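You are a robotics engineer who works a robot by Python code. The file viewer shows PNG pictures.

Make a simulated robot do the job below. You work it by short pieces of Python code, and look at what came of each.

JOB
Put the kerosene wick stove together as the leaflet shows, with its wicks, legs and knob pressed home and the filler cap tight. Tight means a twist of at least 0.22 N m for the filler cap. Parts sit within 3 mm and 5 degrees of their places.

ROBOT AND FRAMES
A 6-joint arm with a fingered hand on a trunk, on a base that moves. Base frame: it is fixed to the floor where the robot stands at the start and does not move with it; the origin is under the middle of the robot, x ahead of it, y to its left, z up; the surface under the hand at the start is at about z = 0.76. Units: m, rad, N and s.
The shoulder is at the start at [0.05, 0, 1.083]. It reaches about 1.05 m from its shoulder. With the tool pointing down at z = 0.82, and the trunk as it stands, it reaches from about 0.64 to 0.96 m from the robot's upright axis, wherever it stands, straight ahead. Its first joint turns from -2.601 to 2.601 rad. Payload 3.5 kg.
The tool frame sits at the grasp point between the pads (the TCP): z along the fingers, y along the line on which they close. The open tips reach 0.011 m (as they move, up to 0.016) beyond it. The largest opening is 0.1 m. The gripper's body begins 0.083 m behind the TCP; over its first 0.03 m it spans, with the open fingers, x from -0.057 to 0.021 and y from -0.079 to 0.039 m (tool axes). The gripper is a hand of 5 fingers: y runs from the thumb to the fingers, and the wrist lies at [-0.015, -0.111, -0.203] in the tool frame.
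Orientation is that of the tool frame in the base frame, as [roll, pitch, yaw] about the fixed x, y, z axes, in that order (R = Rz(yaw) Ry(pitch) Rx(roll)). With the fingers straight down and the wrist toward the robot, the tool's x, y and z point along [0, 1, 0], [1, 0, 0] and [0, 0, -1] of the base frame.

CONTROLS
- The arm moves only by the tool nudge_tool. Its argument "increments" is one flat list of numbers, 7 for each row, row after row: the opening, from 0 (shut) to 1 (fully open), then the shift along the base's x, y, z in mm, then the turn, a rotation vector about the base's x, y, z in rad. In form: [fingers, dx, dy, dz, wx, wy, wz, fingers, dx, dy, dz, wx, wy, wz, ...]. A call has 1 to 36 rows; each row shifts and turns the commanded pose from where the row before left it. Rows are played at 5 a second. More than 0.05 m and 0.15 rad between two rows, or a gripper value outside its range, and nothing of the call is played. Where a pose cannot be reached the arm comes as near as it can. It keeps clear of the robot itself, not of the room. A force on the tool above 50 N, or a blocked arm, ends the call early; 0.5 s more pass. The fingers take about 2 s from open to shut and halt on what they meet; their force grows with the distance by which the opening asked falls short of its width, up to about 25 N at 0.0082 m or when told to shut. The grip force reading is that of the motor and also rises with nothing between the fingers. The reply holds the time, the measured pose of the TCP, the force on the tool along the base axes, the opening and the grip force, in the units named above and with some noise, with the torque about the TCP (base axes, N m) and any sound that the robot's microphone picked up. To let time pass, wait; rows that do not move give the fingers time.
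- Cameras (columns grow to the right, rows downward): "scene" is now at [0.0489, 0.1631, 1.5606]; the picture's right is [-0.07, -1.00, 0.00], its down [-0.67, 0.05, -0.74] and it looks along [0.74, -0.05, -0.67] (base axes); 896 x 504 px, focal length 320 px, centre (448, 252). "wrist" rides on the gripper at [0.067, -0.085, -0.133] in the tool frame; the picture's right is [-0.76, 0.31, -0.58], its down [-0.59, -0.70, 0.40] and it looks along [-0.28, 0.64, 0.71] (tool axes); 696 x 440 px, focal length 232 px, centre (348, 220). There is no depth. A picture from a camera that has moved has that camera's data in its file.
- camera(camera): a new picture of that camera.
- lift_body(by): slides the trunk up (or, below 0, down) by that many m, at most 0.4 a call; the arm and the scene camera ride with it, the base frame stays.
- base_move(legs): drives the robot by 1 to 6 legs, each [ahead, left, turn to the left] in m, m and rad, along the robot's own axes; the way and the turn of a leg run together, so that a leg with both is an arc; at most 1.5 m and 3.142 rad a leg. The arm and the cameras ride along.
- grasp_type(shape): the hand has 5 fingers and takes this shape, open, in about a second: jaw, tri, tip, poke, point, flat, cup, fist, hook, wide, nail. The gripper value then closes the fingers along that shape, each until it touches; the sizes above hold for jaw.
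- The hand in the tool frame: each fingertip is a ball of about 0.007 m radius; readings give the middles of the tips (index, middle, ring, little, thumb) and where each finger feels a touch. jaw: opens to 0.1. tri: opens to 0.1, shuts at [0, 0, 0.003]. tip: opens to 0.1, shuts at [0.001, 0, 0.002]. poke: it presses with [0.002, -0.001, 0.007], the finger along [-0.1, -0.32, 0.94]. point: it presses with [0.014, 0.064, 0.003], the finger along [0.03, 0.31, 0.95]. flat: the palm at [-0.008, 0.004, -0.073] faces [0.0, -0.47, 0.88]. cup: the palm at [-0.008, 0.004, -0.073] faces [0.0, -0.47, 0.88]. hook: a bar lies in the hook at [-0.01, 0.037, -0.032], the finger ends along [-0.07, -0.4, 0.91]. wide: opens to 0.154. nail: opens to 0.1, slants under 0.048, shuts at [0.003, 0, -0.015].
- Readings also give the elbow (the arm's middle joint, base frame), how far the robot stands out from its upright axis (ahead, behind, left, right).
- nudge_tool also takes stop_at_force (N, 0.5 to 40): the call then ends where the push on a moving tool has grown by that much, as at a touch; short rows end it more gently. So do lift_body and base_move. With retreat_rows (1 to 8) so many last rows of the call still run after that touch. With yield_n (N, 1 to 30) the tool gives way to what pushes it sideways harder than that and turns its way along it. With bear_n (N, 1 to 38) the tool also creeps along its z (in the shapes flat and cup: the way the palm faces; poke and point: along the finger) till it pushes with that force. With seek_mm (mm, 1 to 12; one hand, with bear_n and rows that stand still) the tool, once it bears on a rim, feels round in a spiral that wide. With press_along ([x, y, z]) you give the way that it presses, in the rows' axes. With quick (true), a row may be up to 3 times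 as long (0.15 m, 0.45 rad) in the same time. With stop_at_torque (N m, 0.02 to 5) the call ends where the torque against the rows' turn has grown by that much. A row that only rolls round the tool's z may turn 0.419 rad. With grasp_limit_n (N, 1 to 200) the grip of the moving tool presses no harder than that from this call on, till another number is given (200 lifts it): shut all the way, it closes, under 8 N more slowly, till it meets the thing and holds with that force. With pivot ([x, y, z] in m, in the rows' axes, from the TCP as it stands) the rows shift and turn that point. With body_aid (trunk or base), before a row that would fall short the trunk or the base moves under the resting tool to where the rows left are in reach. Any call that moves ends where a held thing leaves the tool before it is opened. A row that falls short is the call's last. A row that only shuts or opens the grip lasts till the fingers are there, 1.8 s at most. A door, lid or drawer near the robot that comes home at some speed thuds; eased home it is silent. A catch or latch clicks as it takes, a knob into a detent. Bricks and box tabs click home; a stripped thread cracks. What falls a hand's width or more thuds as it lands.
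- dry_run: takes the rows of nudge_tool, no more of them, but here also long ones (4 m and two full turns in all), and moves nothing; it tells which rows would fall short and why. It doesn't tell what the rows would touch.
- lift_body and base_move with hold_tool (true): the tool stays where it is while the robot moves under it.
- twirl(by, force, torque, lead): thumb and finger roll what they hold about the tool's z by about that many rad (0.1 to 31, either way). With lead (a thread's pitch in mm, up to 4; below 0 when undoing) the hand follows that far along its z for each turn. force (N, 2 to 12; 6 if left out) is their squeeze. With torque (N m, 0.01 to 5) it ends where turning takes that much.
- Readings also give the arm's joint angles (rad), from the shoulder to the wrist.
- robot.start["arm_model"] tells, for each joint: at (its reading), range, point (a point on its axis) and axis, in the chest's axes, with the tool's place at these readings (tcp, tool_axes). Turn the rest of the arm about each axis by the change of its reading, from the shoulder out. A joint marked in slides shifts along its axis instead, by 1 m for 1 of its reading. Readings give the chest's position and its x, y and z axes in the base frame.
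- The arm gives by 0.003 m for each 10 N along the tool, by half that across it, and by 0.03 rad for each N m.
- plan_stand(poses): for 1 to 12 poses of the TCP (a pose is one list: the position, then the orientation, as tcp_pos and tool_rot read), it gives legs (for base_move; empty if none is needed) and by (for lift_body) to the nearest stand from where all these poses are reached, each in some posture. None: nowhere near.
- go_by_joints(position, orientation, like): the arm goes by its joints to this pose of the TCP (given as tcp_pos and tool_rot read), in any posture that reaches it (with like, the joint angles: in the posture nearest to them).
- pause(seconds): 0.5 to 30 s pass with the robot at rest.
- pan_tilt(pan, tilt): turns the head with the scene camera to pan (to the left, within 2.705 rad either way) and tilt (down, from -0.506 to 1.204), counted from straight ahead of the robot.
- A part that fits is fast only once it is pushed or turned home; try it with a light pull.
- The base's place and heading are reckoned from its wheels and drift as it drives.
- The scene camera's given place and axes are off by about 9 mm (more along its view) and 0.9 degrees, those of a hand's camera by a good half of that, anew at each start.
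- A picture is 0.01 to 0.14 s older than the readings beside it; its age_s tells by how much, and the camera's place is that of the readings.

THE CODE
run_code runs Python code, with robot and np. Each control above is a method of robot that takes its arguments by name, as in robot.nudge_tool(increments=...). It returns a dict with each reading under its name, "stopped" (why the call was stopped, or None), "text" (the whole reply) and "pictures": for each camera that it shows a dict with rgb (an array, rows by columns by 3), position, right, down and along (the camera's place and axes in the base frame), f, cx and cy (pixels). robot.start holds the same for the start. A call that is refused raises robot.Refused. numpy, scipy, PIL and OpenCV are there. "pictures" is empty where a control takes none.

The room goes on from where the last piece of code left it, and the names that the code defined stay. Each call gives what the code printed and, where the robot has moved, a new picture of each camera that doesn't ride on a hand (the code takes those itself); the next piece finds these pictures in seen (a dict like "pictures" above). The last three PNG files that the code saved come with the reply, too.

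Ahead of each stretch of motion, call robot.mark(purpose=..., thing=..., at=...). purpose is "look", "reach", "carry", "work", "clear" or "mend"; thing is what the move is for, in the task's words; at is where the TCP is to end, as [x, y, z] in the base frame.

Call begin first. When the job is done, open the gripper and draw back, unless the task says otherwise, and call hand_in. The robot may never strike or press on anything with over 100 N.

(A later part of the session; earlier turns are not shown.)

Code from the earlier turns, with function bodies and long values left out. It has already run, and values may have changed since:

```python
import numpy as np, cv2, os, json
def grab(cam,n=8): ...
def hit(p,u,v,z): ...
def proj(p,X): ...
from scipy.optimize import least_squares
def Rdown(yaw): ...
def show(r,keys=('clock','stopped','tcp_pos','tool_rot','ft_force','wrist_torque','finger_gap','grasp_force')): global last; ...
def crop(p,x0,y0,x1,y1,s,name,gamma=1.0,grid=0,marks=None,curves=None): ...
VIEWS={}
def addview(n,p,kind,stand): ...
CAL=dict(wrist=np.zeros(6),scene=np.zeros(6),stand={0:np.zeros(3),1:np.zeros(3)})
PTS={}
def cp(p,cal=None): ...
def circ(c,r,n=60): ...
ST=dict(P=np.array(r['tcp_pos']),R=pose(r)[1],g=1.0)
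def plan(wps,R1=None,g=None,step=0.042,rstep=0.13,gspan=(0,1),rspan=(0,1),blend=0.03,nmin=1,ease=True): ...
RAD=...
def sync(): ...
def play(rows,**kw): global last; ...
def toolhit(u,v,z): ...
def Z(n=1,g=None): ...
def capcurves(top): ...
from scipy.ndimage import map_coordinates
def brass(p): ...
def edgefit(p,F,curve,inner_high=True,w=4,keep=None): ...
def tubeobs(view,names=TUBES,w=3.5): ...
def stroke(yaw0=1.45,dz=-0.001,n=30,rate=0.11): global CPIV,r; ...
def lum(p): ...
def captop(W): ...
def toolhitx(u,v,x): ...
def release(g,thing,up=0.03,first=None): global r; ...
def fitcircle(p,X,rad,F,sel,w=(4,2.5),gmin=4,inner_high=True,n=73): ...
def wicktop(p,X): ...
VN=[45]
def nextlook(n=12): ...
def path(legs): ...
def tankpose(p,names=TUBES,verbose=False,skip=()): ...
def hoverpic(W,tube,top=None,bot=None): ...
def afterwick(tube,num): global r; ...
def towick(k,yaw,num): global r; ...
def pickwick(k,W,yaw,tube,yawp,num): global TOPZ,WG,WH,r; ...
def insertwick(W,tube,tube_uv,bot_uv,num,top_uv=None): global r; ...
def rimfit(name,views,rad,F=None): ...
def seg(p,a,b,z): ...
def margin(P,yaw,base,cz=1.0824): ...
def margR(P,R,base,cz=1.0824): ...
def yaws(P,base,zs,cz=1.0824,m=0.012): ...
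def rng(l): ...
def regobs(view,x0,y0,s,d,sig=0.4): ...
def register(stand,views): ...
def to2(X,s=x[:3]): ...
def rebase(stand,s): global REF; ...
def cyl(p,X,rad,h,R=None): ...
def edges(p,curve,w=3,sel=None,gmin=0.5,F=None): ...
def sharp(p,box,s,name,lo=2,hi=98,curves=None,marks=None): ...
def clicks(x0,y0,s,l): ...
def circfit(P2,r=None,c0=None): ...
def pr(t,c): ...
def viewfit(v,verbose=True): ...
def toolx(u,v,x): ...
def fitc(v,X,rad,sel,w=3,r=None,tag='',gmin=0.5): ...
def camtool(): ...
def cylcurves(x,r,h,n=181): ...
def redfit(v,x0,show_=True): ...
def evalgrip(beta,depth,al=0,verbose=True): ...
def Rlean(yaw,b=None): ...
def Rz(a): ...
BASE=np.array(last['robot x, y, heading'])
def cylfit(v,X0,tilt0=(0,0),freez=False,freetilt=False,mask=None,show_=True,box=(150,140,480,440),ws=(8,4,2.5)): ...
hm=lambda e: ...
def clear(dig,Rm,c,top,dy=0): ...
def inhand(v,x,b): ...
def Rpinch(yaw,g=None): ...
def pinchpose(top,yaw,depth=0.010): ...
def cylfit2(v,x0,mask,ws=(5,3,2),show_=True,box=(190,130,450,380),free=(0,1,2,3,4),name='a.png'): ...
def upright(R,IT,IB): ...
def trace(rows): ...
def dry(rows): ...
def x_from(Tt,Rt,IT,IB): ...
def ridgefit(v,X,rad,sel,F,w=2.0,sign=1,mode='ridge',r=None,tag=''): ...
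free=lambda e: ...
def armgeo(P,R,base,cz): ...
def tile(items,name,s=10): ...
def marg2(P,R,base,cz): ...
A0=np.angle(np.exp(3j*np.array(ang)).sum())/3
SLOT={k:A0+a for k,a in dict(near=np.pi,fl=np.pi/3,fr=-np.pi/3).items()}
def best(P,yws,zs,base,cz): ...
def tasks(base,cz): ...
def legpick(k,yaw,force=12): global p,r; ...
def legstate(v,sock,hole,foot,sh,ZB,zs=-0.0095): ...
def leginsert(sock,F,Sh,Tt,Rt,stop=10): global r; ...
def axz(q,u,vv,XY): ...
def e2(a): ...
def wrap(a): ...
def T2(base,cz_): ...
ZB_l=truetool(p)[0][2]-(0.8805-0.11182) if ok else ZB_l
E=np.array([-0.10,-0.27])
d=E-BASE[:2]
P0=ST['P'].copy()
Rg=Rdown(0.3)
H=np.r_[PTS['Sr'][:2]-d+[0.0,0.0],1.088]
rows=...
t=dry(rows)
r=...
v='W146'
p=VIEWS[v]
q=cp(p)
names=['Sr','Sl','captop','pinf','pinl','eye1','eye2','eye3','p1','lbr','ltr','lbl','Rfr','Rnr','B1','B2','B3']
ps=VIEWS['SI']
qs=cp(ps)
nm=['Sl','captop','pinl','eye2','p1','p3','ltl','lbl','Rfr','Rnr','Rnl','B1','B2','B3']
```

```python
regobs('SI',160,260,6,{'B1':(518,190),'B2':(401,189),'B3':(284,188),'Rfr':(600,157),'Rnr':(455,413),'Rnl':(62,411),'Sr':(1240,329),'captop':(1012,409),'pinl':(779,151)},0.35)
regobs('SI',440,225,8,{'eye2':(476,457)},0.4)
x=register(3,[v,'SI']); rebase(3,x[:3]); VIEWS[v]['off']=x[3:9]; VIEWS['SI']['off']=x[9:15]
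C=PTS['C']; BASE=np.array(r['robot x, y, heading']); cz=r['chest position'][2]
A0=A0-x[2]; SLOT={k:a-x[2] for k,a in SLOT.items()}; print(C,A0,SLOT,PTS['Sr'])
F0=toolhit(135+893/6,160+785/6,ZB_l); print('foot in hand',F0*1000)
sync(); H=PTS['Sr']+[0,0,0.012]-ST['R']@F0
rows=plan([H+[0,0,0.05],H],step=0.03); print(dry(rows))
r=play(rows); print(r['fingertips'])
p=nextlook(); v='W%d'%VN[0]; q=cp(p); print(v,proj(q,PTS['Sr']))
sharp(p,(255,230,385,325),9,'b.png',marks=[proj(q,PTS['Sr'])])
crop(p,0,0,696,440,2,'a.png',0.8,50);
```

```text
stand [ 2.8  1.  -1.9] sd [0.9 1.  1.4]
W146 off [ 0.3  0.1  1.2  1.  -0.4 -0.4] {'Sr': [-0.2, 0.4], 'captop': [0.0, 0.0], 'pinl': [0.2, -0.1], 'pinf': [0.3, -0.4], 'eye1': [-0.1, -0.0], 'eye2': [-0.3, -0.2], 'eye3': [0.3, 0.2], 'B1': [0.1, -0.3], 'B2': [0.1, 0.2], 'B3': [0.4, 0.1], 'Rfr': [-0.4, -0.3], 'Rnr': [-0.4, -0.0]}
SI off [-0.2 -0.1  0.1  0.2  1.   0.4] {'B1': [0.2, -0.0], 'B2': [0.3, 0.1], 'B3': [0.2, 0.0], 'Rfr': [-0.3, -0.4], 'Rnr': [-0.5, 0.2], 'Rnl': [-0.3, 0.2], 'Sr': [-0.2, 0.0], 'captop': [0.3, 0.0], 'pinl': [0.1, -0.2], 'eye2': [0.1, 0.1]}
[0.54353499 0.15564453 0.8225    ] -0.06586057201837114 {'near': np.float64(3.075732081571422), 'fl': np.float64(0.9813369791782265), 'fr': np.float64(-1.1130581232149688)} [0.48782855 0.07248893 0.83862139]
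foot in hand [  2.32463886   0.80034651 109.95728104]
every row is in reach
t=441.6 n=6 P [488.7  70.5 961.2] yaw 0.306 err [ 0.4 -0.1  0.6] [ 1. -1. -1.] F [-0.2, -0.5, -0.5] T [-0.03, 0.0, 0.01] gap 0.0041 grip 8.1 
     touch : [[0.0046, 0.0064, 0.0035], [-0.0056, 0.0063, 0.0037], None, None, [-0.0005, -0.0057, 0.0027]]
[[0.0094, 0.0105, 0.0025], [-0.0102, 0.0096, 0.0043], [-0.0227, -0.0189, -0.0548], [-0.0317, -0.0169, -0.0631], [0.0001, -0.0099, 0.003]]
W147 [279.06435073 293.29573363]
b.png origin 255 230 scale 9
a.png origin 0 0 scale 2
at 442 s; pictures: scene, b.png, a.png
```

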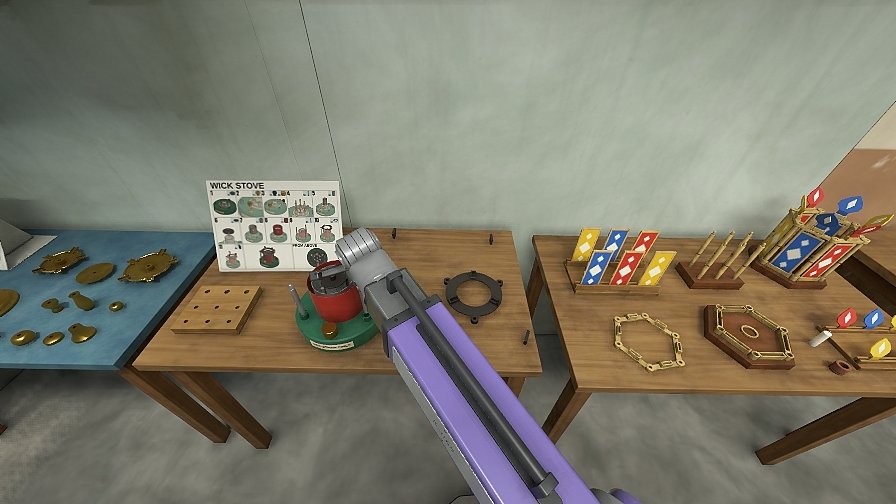

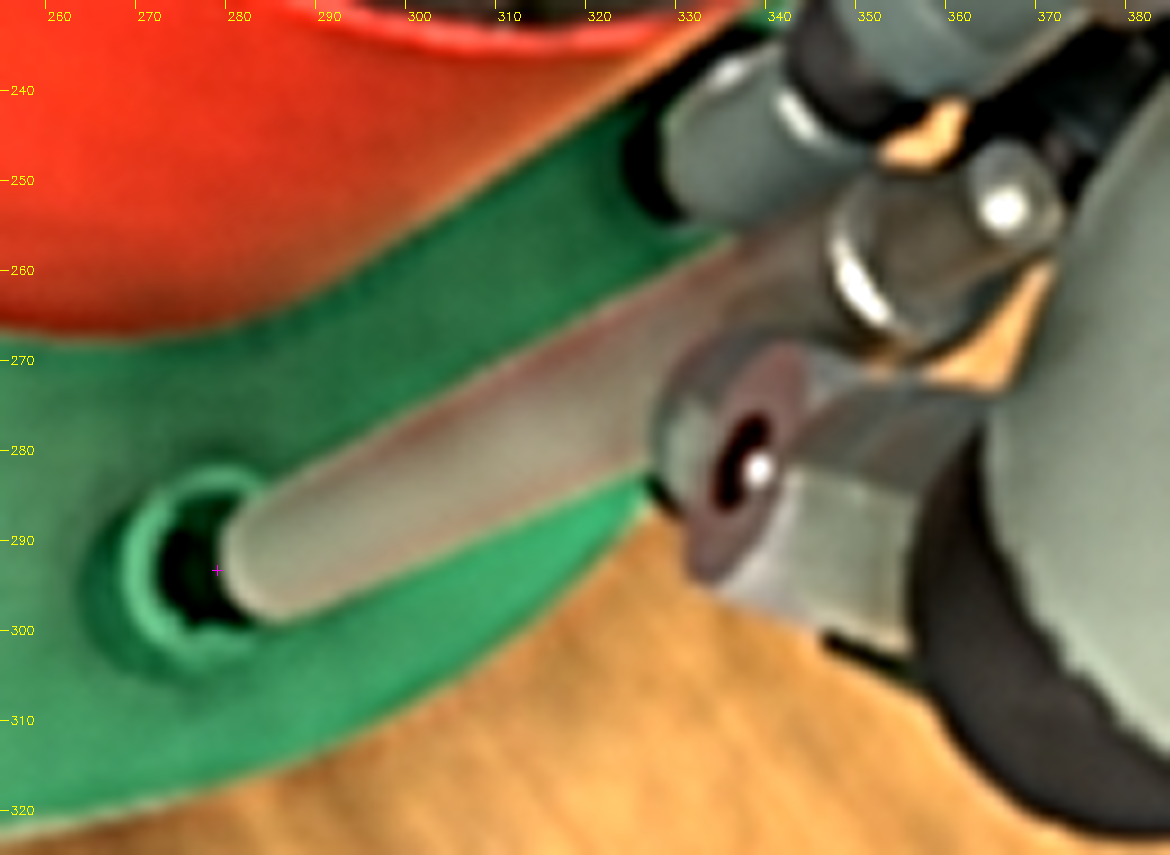

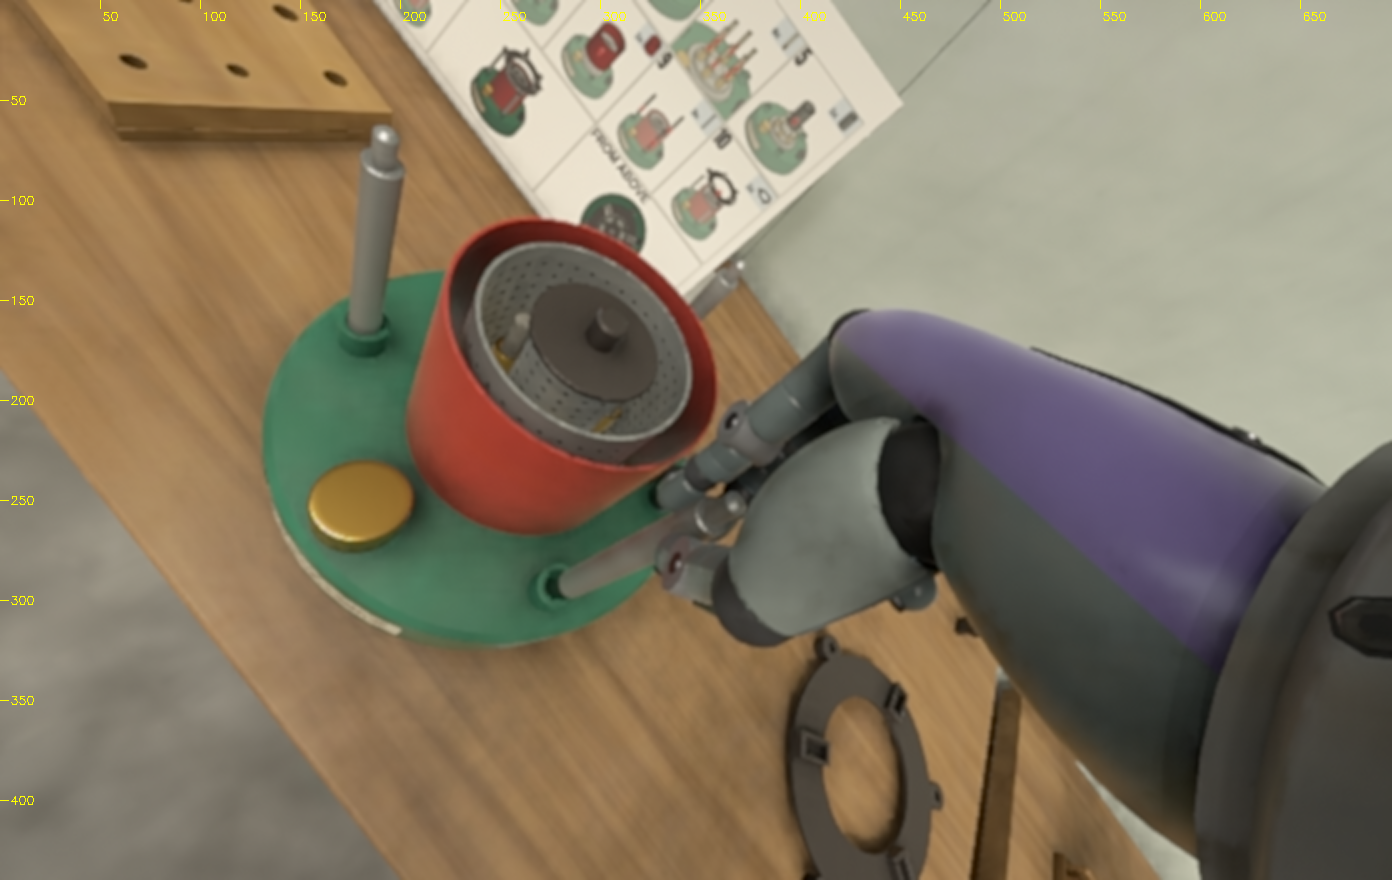

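```python
F,Sh,Tt,Rt=legstate(v,'Sr',(279.2,292.4),(286.0,292.2),(355.6,258.5),ZB_l,zs=-0.0113)
Sh=Sh+np.array([0.0009,-0.0006,0])*0.7
if np.linalg.norm((F-Sh)[:2])<0.012:
    leginsert('Sr',F,Sh,Tt,Rt)
    p=nextlook(); sharp(p,(255,230,385,325),9,'b.png',marks=[proj(cp(p),PTS['Sr'])])
```

```text
W147 off [-0.7 -0.4 -0.2 -0.4  0.8 -0.3] {'Sr': [-0.0, 0.1]}
in hand foot [ -0.4   0.8 110. ] shoulder [ -0.1   1.7 -11.3] | foot off socket [ 0.5 -3.1 12.4] lean deg [-0.6 -0.5]
t=443.2 n=3 P [486.7  72.7 953.1] yaw 0.307 err [-0.1 -0.1  0.3] [-1.  6.  1.] F [0.7, 0.4, 0.0] T [-0.01, 0.01, 0.03] gap 0.0042 grip 8.7 
     touch : [[0.0046, 0.0062, 0.0028], [-0.0073, 0.0059, 0.0036], None, None, [-0.0012, -0.0053, 0.0027]]
   foot off before entry [-0.7 -0.2  4.3]
t=445.8 n=10 P [487.4  71.6 928.5] yaw 0.307 err [ 0.6 -1.2  3.7] [-0.  2.  1.] F [0.1, -0.5, 6.8] T [-0.01, 0.0, 0.0] gap 0.0067 grip 11.8 
     touch : [[0.005, 0.0059, 0.0033], [-0.0066, 0.0055, 0.0038], None, None, [-0.0013, -0.0048, 0.0033]]
     heard : snap
[[0.0094, 0.0105, 0.0025], [-0.0102, 0.0096, 0.0043], [-0.0227, -0.0189, -0.0548], [-0.0317, -0.0169, -0.0631], [0.0001, -0.0099, 0.003]]
foot z 818.5
b.png origin 255 230 scale 9
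at 446 s; pictures: scene, b.png
```

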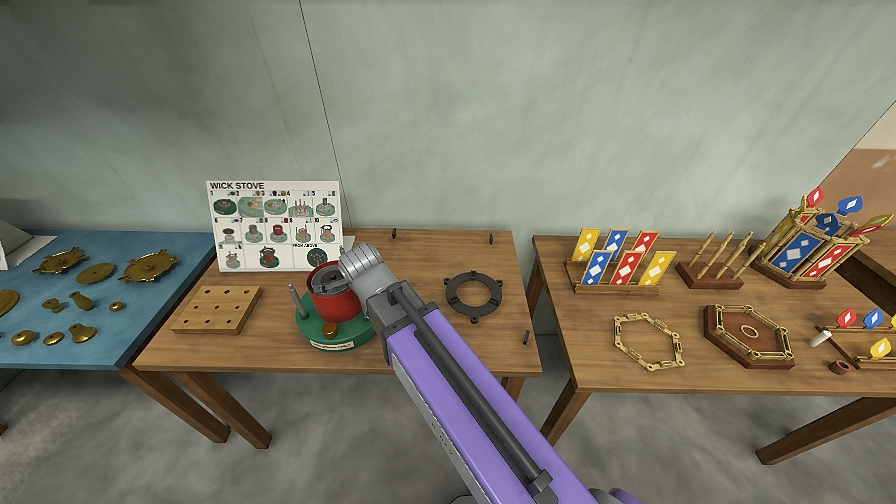

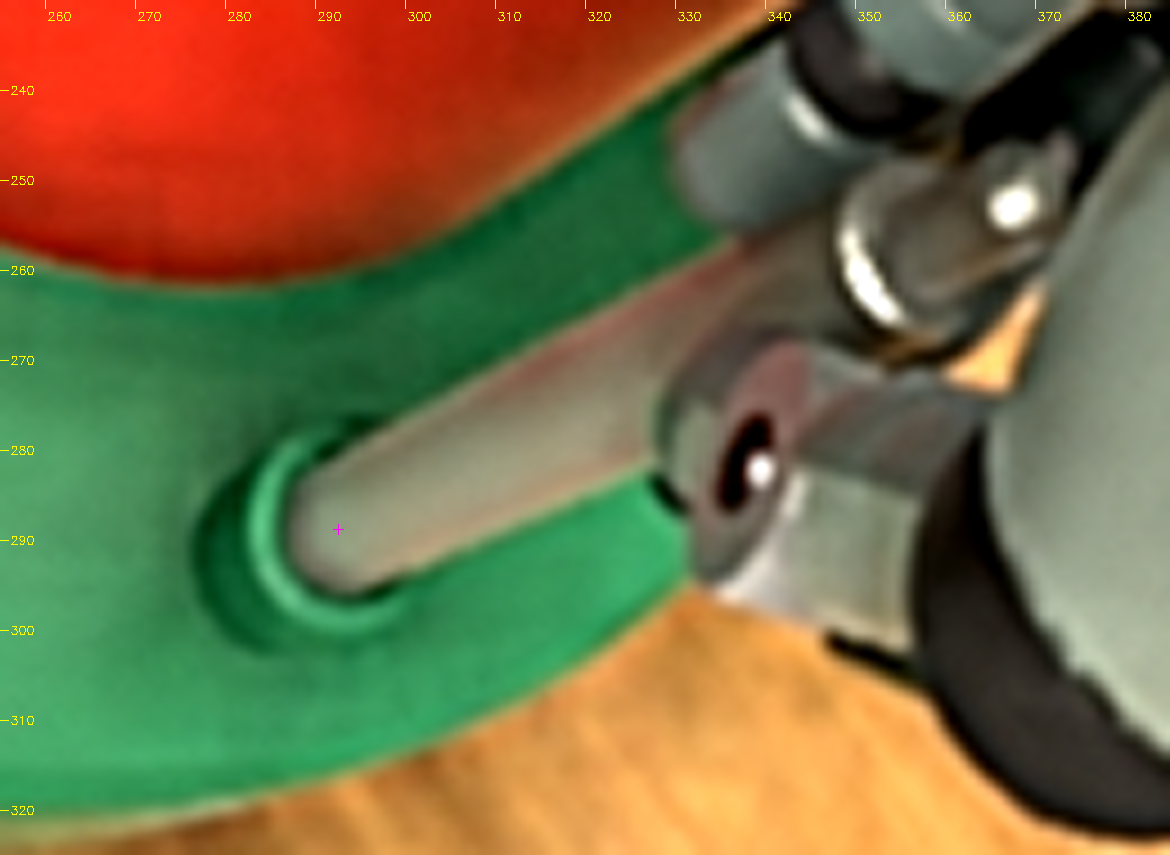

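```python
for vv in ('W145','W146','W147'):
    p_=VIEWS[vv]; q=cp(p_); c=proj(q,np.r_[C[:2],0.925]); 
    cs=[proj(q,circ(np.r_[C[:2],0.9293],0.0665)),proj(q,circ(np.r_[C[:2],0.9245],0.053)),proj(q,circ(np.r_[C[:2],0.938],0.008))]
    w=62 if vv!='W147' else 85
    sharp(p_,(int(c[0]-w),int(c[1]-w),int(c[0]+w),min(440,int(c[1]+w))),8 if w<70 else 6,vv+'.png',0.5,99.5,curves=cs)
```

```text
W145.png origin 271 313 scale 8
W146.png origin 199 163 scale 8
W147.png origin 214 84 scale 6
at 446 s; pictures: W145.png, W146.png, W147.png
```

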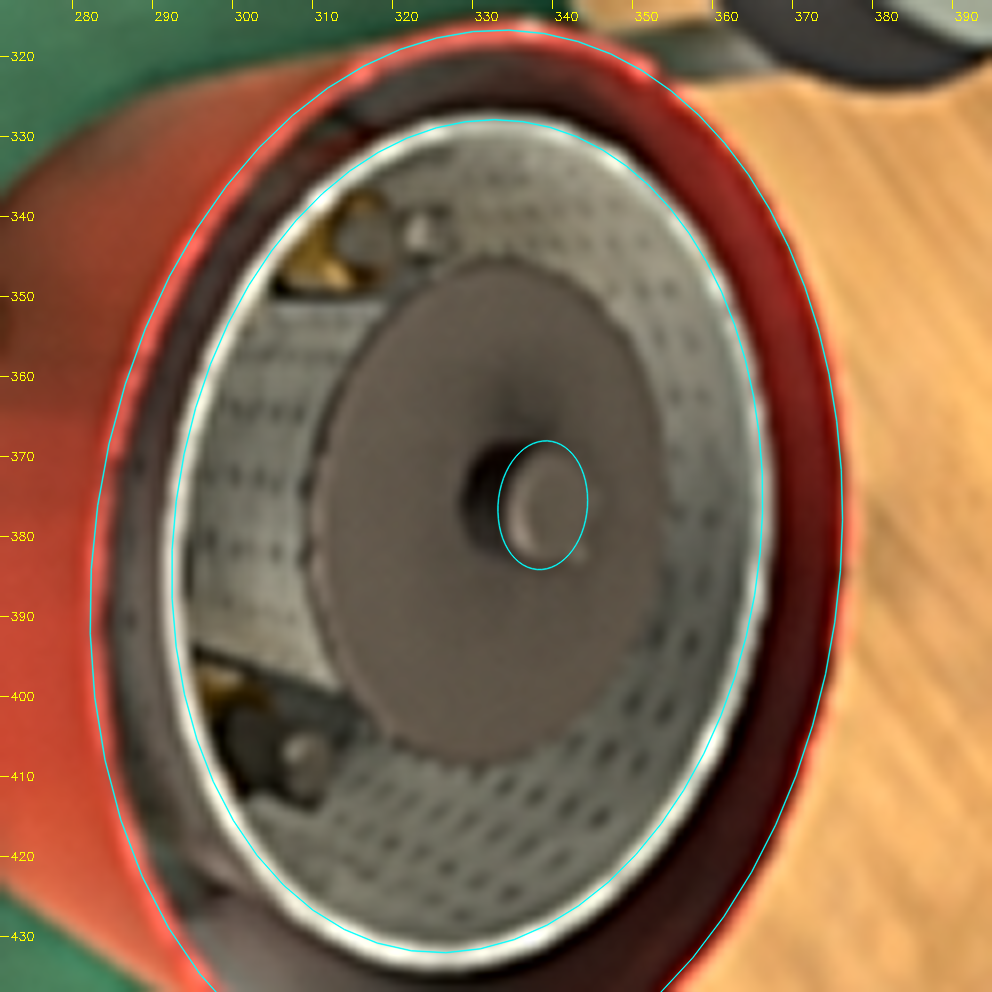

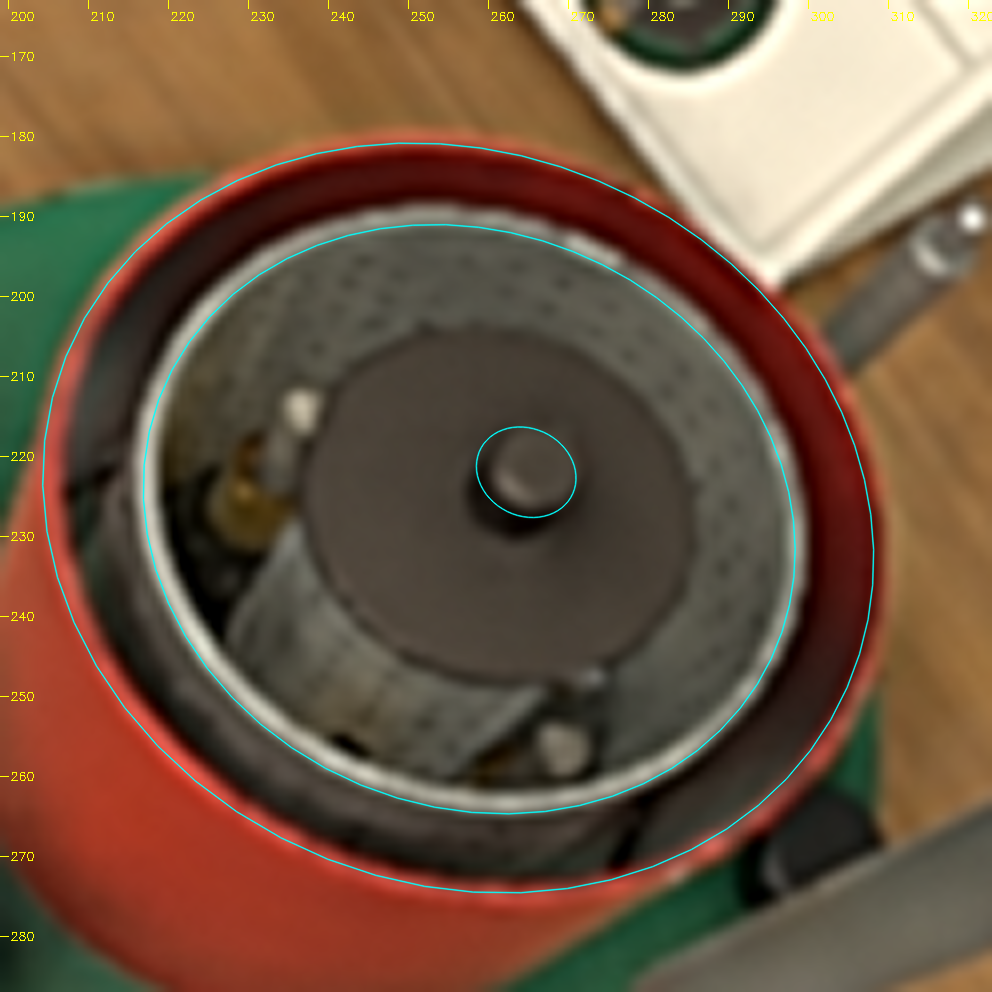

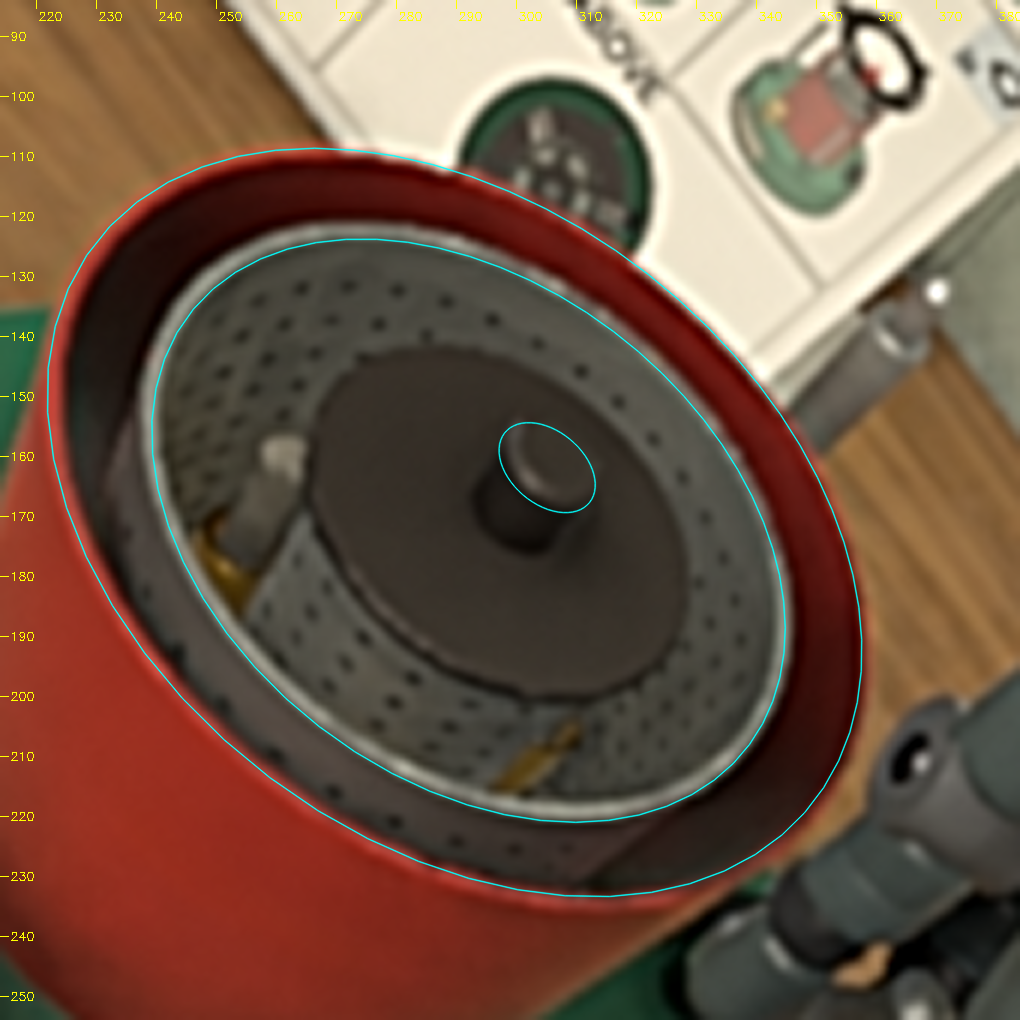

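```python
def ridgepts(v,X,rad,F,w=2.5,sel=None):
    p=VIEWS[v]; q=cp(p); c=proj(q,circ(X,rad,181)); t=np.gradient(c,axis=0); n=np.c_[t[:,1],-t[:,0]]; n/=np.linalg.norm(n,axis=1)[:,None]
    s=np.arange(-w,w+.01,0.05); pts=c[:,None]+n[:,None]*s[None,:,None]; val=map_coordinates(F,[pts[...,1]-.5,pts[...,0]-.5],order=3,mode='nearest')
    k=val.argmax(1); e=c+n*s[k][:,None]; ok=(k>2)&(k<len(s)-3)&(e[:,1]<437)&(val.max(1)-np.maximum(val[:,0],val[:,-1])>6)
    return e[ok]
def multifit(D,X,rad,tag):
    def f(x):
        out=[]
        for v_,e in D.items():
            q=cp(VIEWS[v_]); P3=np.array([hit(q,*uv,x[2]) for uv in e]); out.append((np.linalg.norm(P3[:,:2]-x[:2],axis=1)-x[3])*1000)
        return np.concatenate(out)
    s=least_squares(f,np.r_[X,rad],x_scale=1e-3,loss='cauchy',f_scale=0.4); print(tag,'off',((s.x[:2]-C[:2])*1000).round(1),'z %.1f r %.1f res %.2f'%(s.x[2]*1000,s.x[3]*1000,np.median(np.abs(s.fun)))); return s.x
p_=VIEWS['W145']; q=cp(p_)
sharp(p_,(60,120,280,380),4,'a.png',0.5,99.5,marks=[proj(q,PTS[k]) for k in ['B1','B2','B3','Rfr','Rnr','Rnl','Sl','pinl']])
vs=['W133','W134','W138','W140','W145','W146','W147']
Dd={};Dr={}
for v_ in vs:
    f_=VIEWS[v_]['f32']; Dd[v_]=ridgepts(v_,np.r_[C[:2],0.9255],0.053,f_[...,1]); Dr[v_]=ridgepts(v_,np.r_[C[:2],0.9293],0.0665,f_[...,0],2.0)
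    for nm,D,z in(('outer',Dd,0.9245),('red',Dr,0.9293)):
        if len(D[v_])>20:
            q=cp(VIEWS[v_]); P3=np.array([hit(q,*uv,z) for uv in D[v_]]); c=circfit(P3[:,:2],None,C[:2]); print(v_,nm,len(P3),((c[0]-C[:2])*1000).round(1),'r %.1f res %.2f'%(c[1]*1000,c[2]),'cam dir',(np.array(q['position'])-np.r_[C[:2],z]).round(2))
multifit(Dd,np.r_[C[:2],0.9245],0.053,'outer'); multifit(Dr,np.r_[C[:2],0.9293],0.0665,'red');
```

```text
a.png origin 60 120 scale 4
W133 outer 80 [-0.4 -0.5] r 53.1 res 0.05 cam dir [0.05 0.08 0.13]
W134 outer 90 [-1.4 -0.9] r 53.2 res 0.05 cam dir [0.05 0.08 0.19]
W134 red 31 [ 0.2 -1.8] r 67.0 res 0.05 cam dir [0.05 0.08 0.18]
W138 outer 98 [1.  0.2] r 53.2 res 0.08 cam dir [-0.13  0.04  0.17]
W138 red 37 [ 0.5 -1.4] r 67.4 res 0.09 cam dir [-0.13  0.04  0.17]
W140 outer 94 [0.7 0.2] r 53.4 res 0.12 cam dir [-0.15  0.04  0.13]
W145 outer 172 [-0.6 -0.5] r 52.7 res 0.14 cam dir [-0.1   0.16  0.29]
W145 red 70 [-0.2 -1.3] r 67.1 res 0.14 cam dir [-0.1   0.16  0.29]
W146 outer 179 [1.  1.1] r 52.8 res 0.15 cam dir [-0.15 -0.04  0.29]
W146 red 103 [ 1.3 -0.8] r 67.5 res 0.31 cam dir [-0.15 -0.04  0.29]
W147 outer 175 [0.8 1.4] r 52.9 res 0.18 cam dir [-0.15 -0.05  0.17]
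W147 red 84 [ 0.1 -0.8] r 67.0 res 0.26 cam dir [-0.15 -0.05  0.16]
outer off [-0.7  0.7] z 926.4 r 52.5 res 0.31
red off [ 0. -1.] z 929.5 r 66.9 res 0.23
at 446 s; pictures: a.png
```

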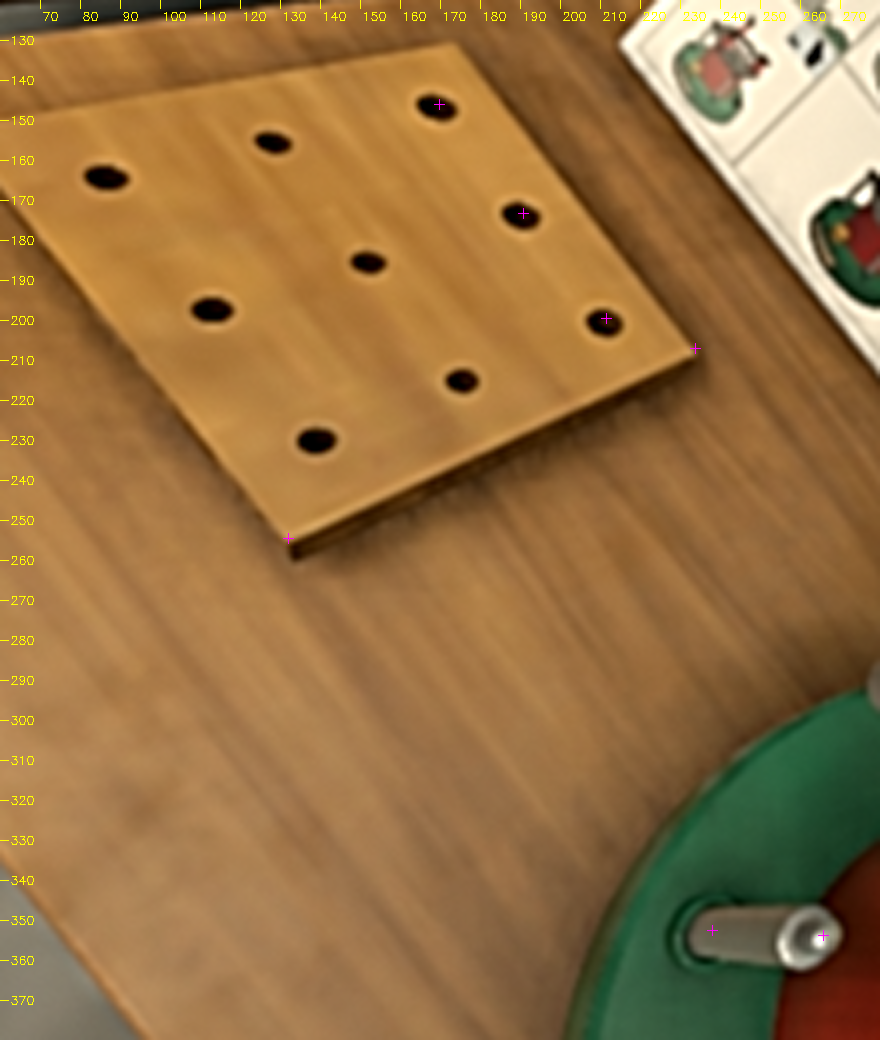

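```python
ang=[np.arctan2(*(PTS[k]-PTS['ring'])[[1,0]]) for k in('eye1','eye2','eye3')]; print(ang,PTS['ring'])
EA=np.mean([ang[0],ang[1]+2*np.pi/3,wrap(ang[2]-2*np.pi/3)]); print('eye angle',EA)
sync(); P0=ST['P'].copy()
robot.mark(purpose='clear',thing='third leg',at=[float(x) for x in P0+[0,0,0.05]])
rows=Z(1,0.23); ST['g']=0.23
r=play(rows+plan([P0+[0,-0.001,0.02],P0+[0,-0.004,0.05]],g=0.32,step=0.02,gspan=(0.3,1)))
p=nextlook(); vL3='W%d'%VN[0]; crop(p,150,60,460,400,3,'a.png',0.8,10)
if not r['stopped'] and abs(r['ft_force'][2])<1.5 and r['finger_gap']>0.025:
    yr=EA-np.pi/6; Rg=Rdown(yr); H=np.r_[(PTS['ring']-0.0735*e2(yr))[:2],0.815]
    sync()
    rows=plan([ST['P']+[0.005,-0.08,0.0],H+[0,0.015,0.07],H],R1=Rg,g=0.56,blend=0.06,rspan=(0,0.85))
    print(len(rows),dry(rows))
    robot.mark(purpose='reach',thing='ring',at=[float(x) for x in np.r_[H[:2],0.772]])
    r=play(rows)
    p=nextlook(); v='W%d'%VN[0]; q=cp(p)
    sharp(p,(220,110,460,340),5,'b.png',0.5,99.5,marks=[proj(q,PTS[k]) for k in('eye1','eye2','eye3')],curves=[proj(q,circ(np.r_[PTS['ring'][:2],0.772],rr)) for rr in(0.055,0.092)])
```

```text
[np.float64(0.9632015997398973), np.float64(-1.132189210928993), np.float64(3.0625673466001717)] [ 0.61131524 -0.24004607  0.774     ]
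eye angle 0.9645265784703586
t=448.8 n=6 P [486.5  69.4 975.1] yaw 0.306 err [-0.9  1.9 -3.4] [ 0.  2. -1.] F [0.5, 0.4, 0.4] T [0.01, -0.01, -0.01] gap 0.0295 grip 0.0 
a.png origin 150 60 scale 3
12 would fall short: row 5 (row 5: joint 3 at its end (1 is at the shoulder); short by 0.01 m and 0.0 rad; another posture of the arm reaches the last pose; with body_aid the robot looks for a place from which the rows are in reach)
t=452.3 n=12 P [ 546.5 -272.6  815.4] yaw 0.441 err [ 1.6 -1.2  0.4] [-1. -1.  0.] F [0.1, -0.6, -0.1] T [-0.01, -0.03, 0.04] gap 0.0569 grip 0.2 
b.png origin 220 110 scale 5
at 452 s; pictures: scene, a.png, b.png
```

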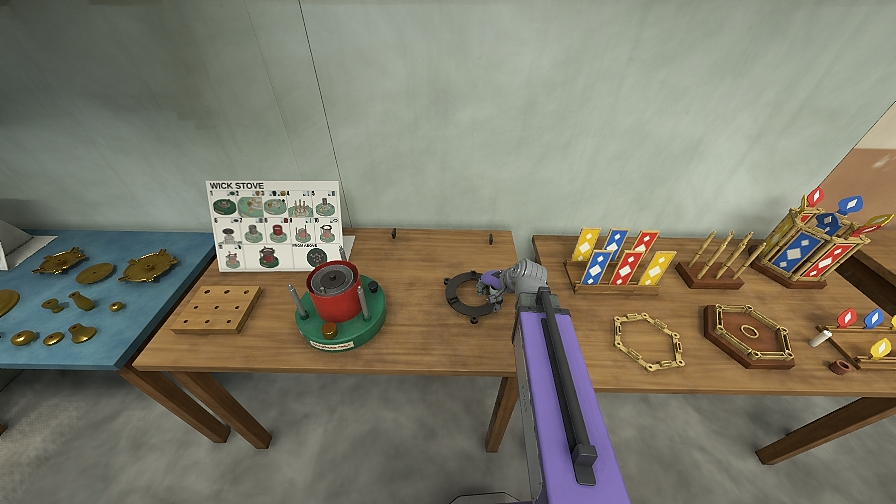

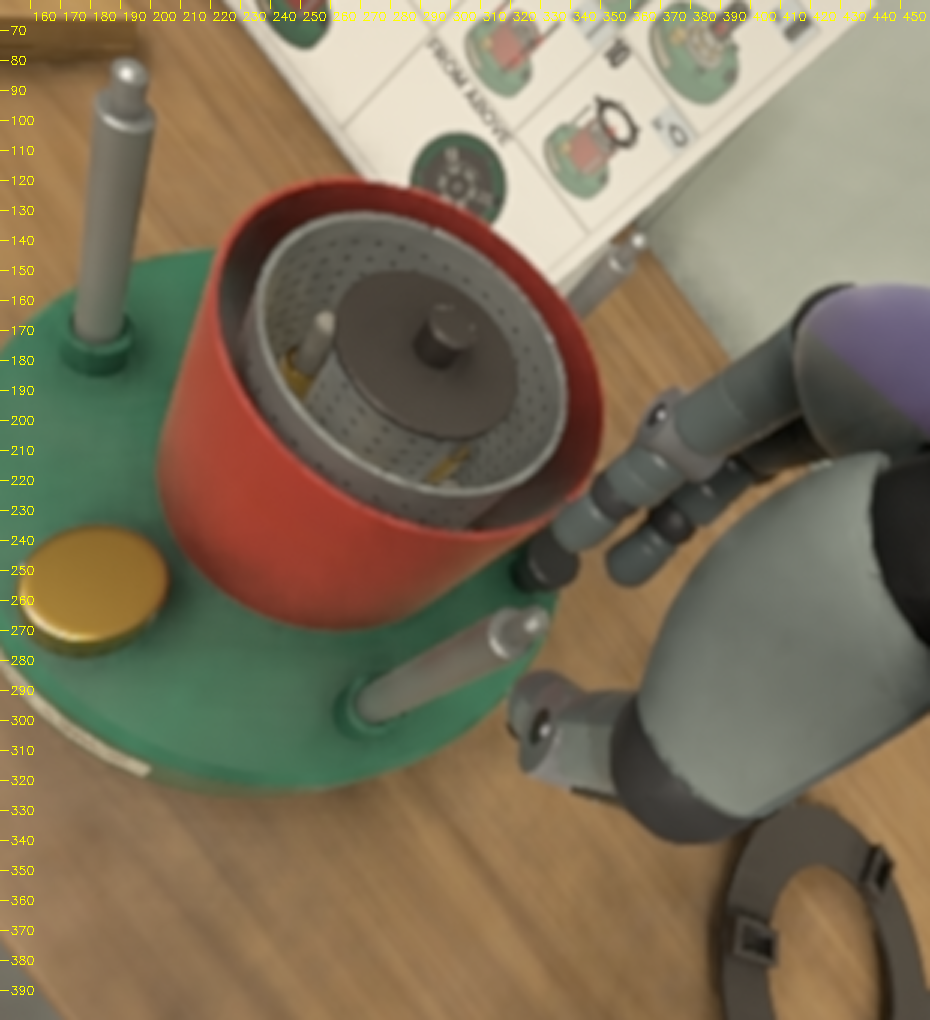

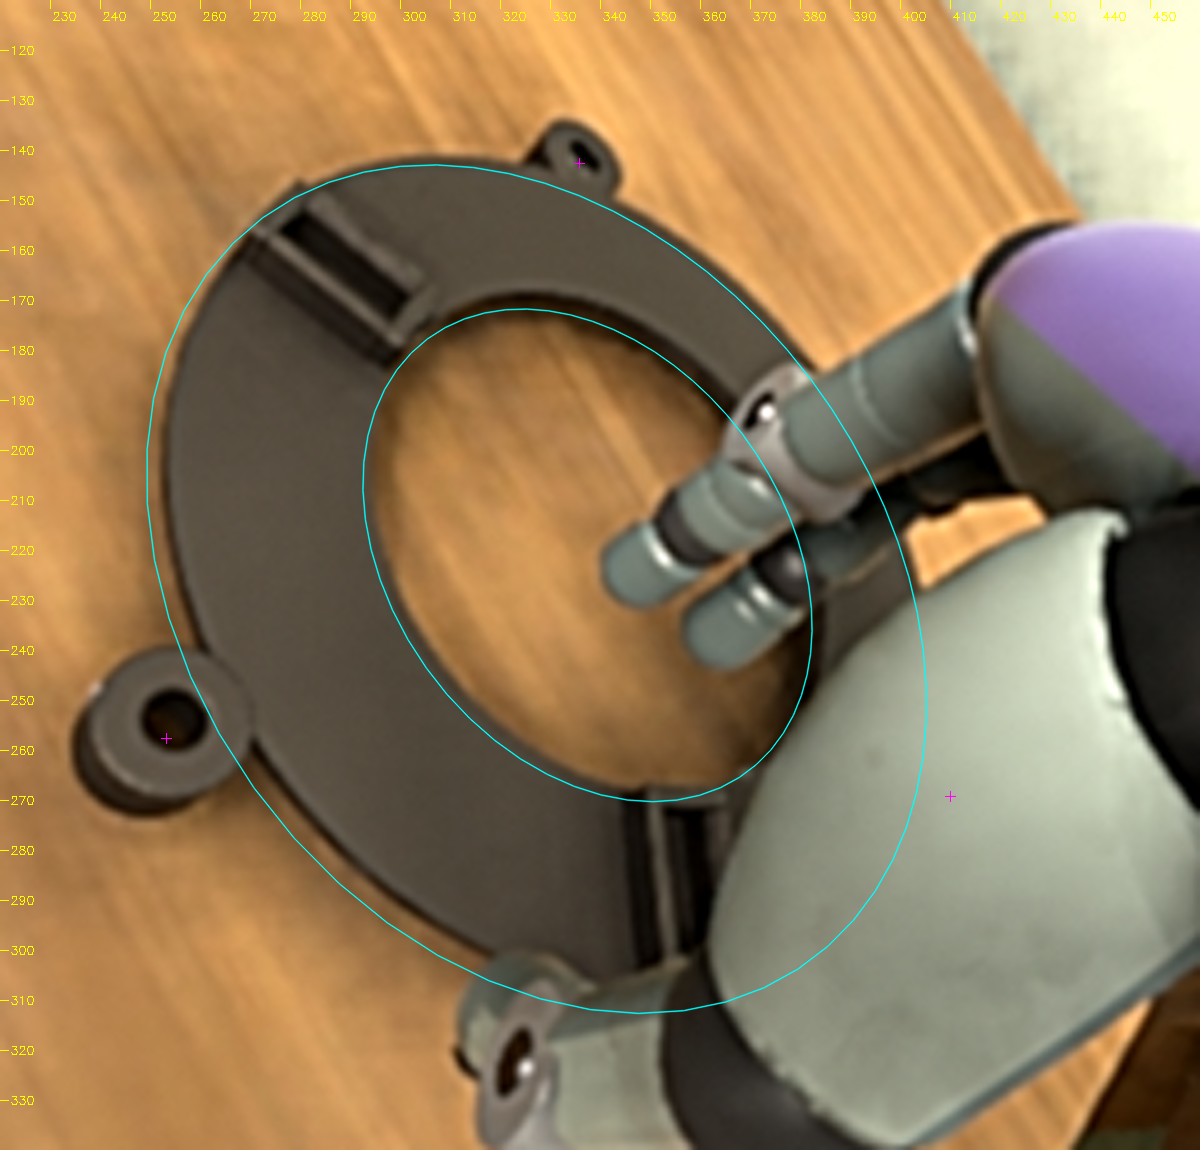

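```python
print(v)
sharp(p,(225,225,305,295),14,'a.png',0.5,90)
sharp(p,(255,125,365,200),10,'b.png',0.5,90)
p7=VIEWS['W147']; sharp(p7,(385,305,485,440),8,'c.png',0.5,99,marks=[proj(cp(p7),PTS[k]) for k in('eye1','eye2','eye3')]);
```

```text
W151
a.png origin 225 225 scale 14
b.png origin 255 125 scale 10
c.png origin 385 305 scale 8
at 452 s; pictures: a.png, b.png, c.png
```

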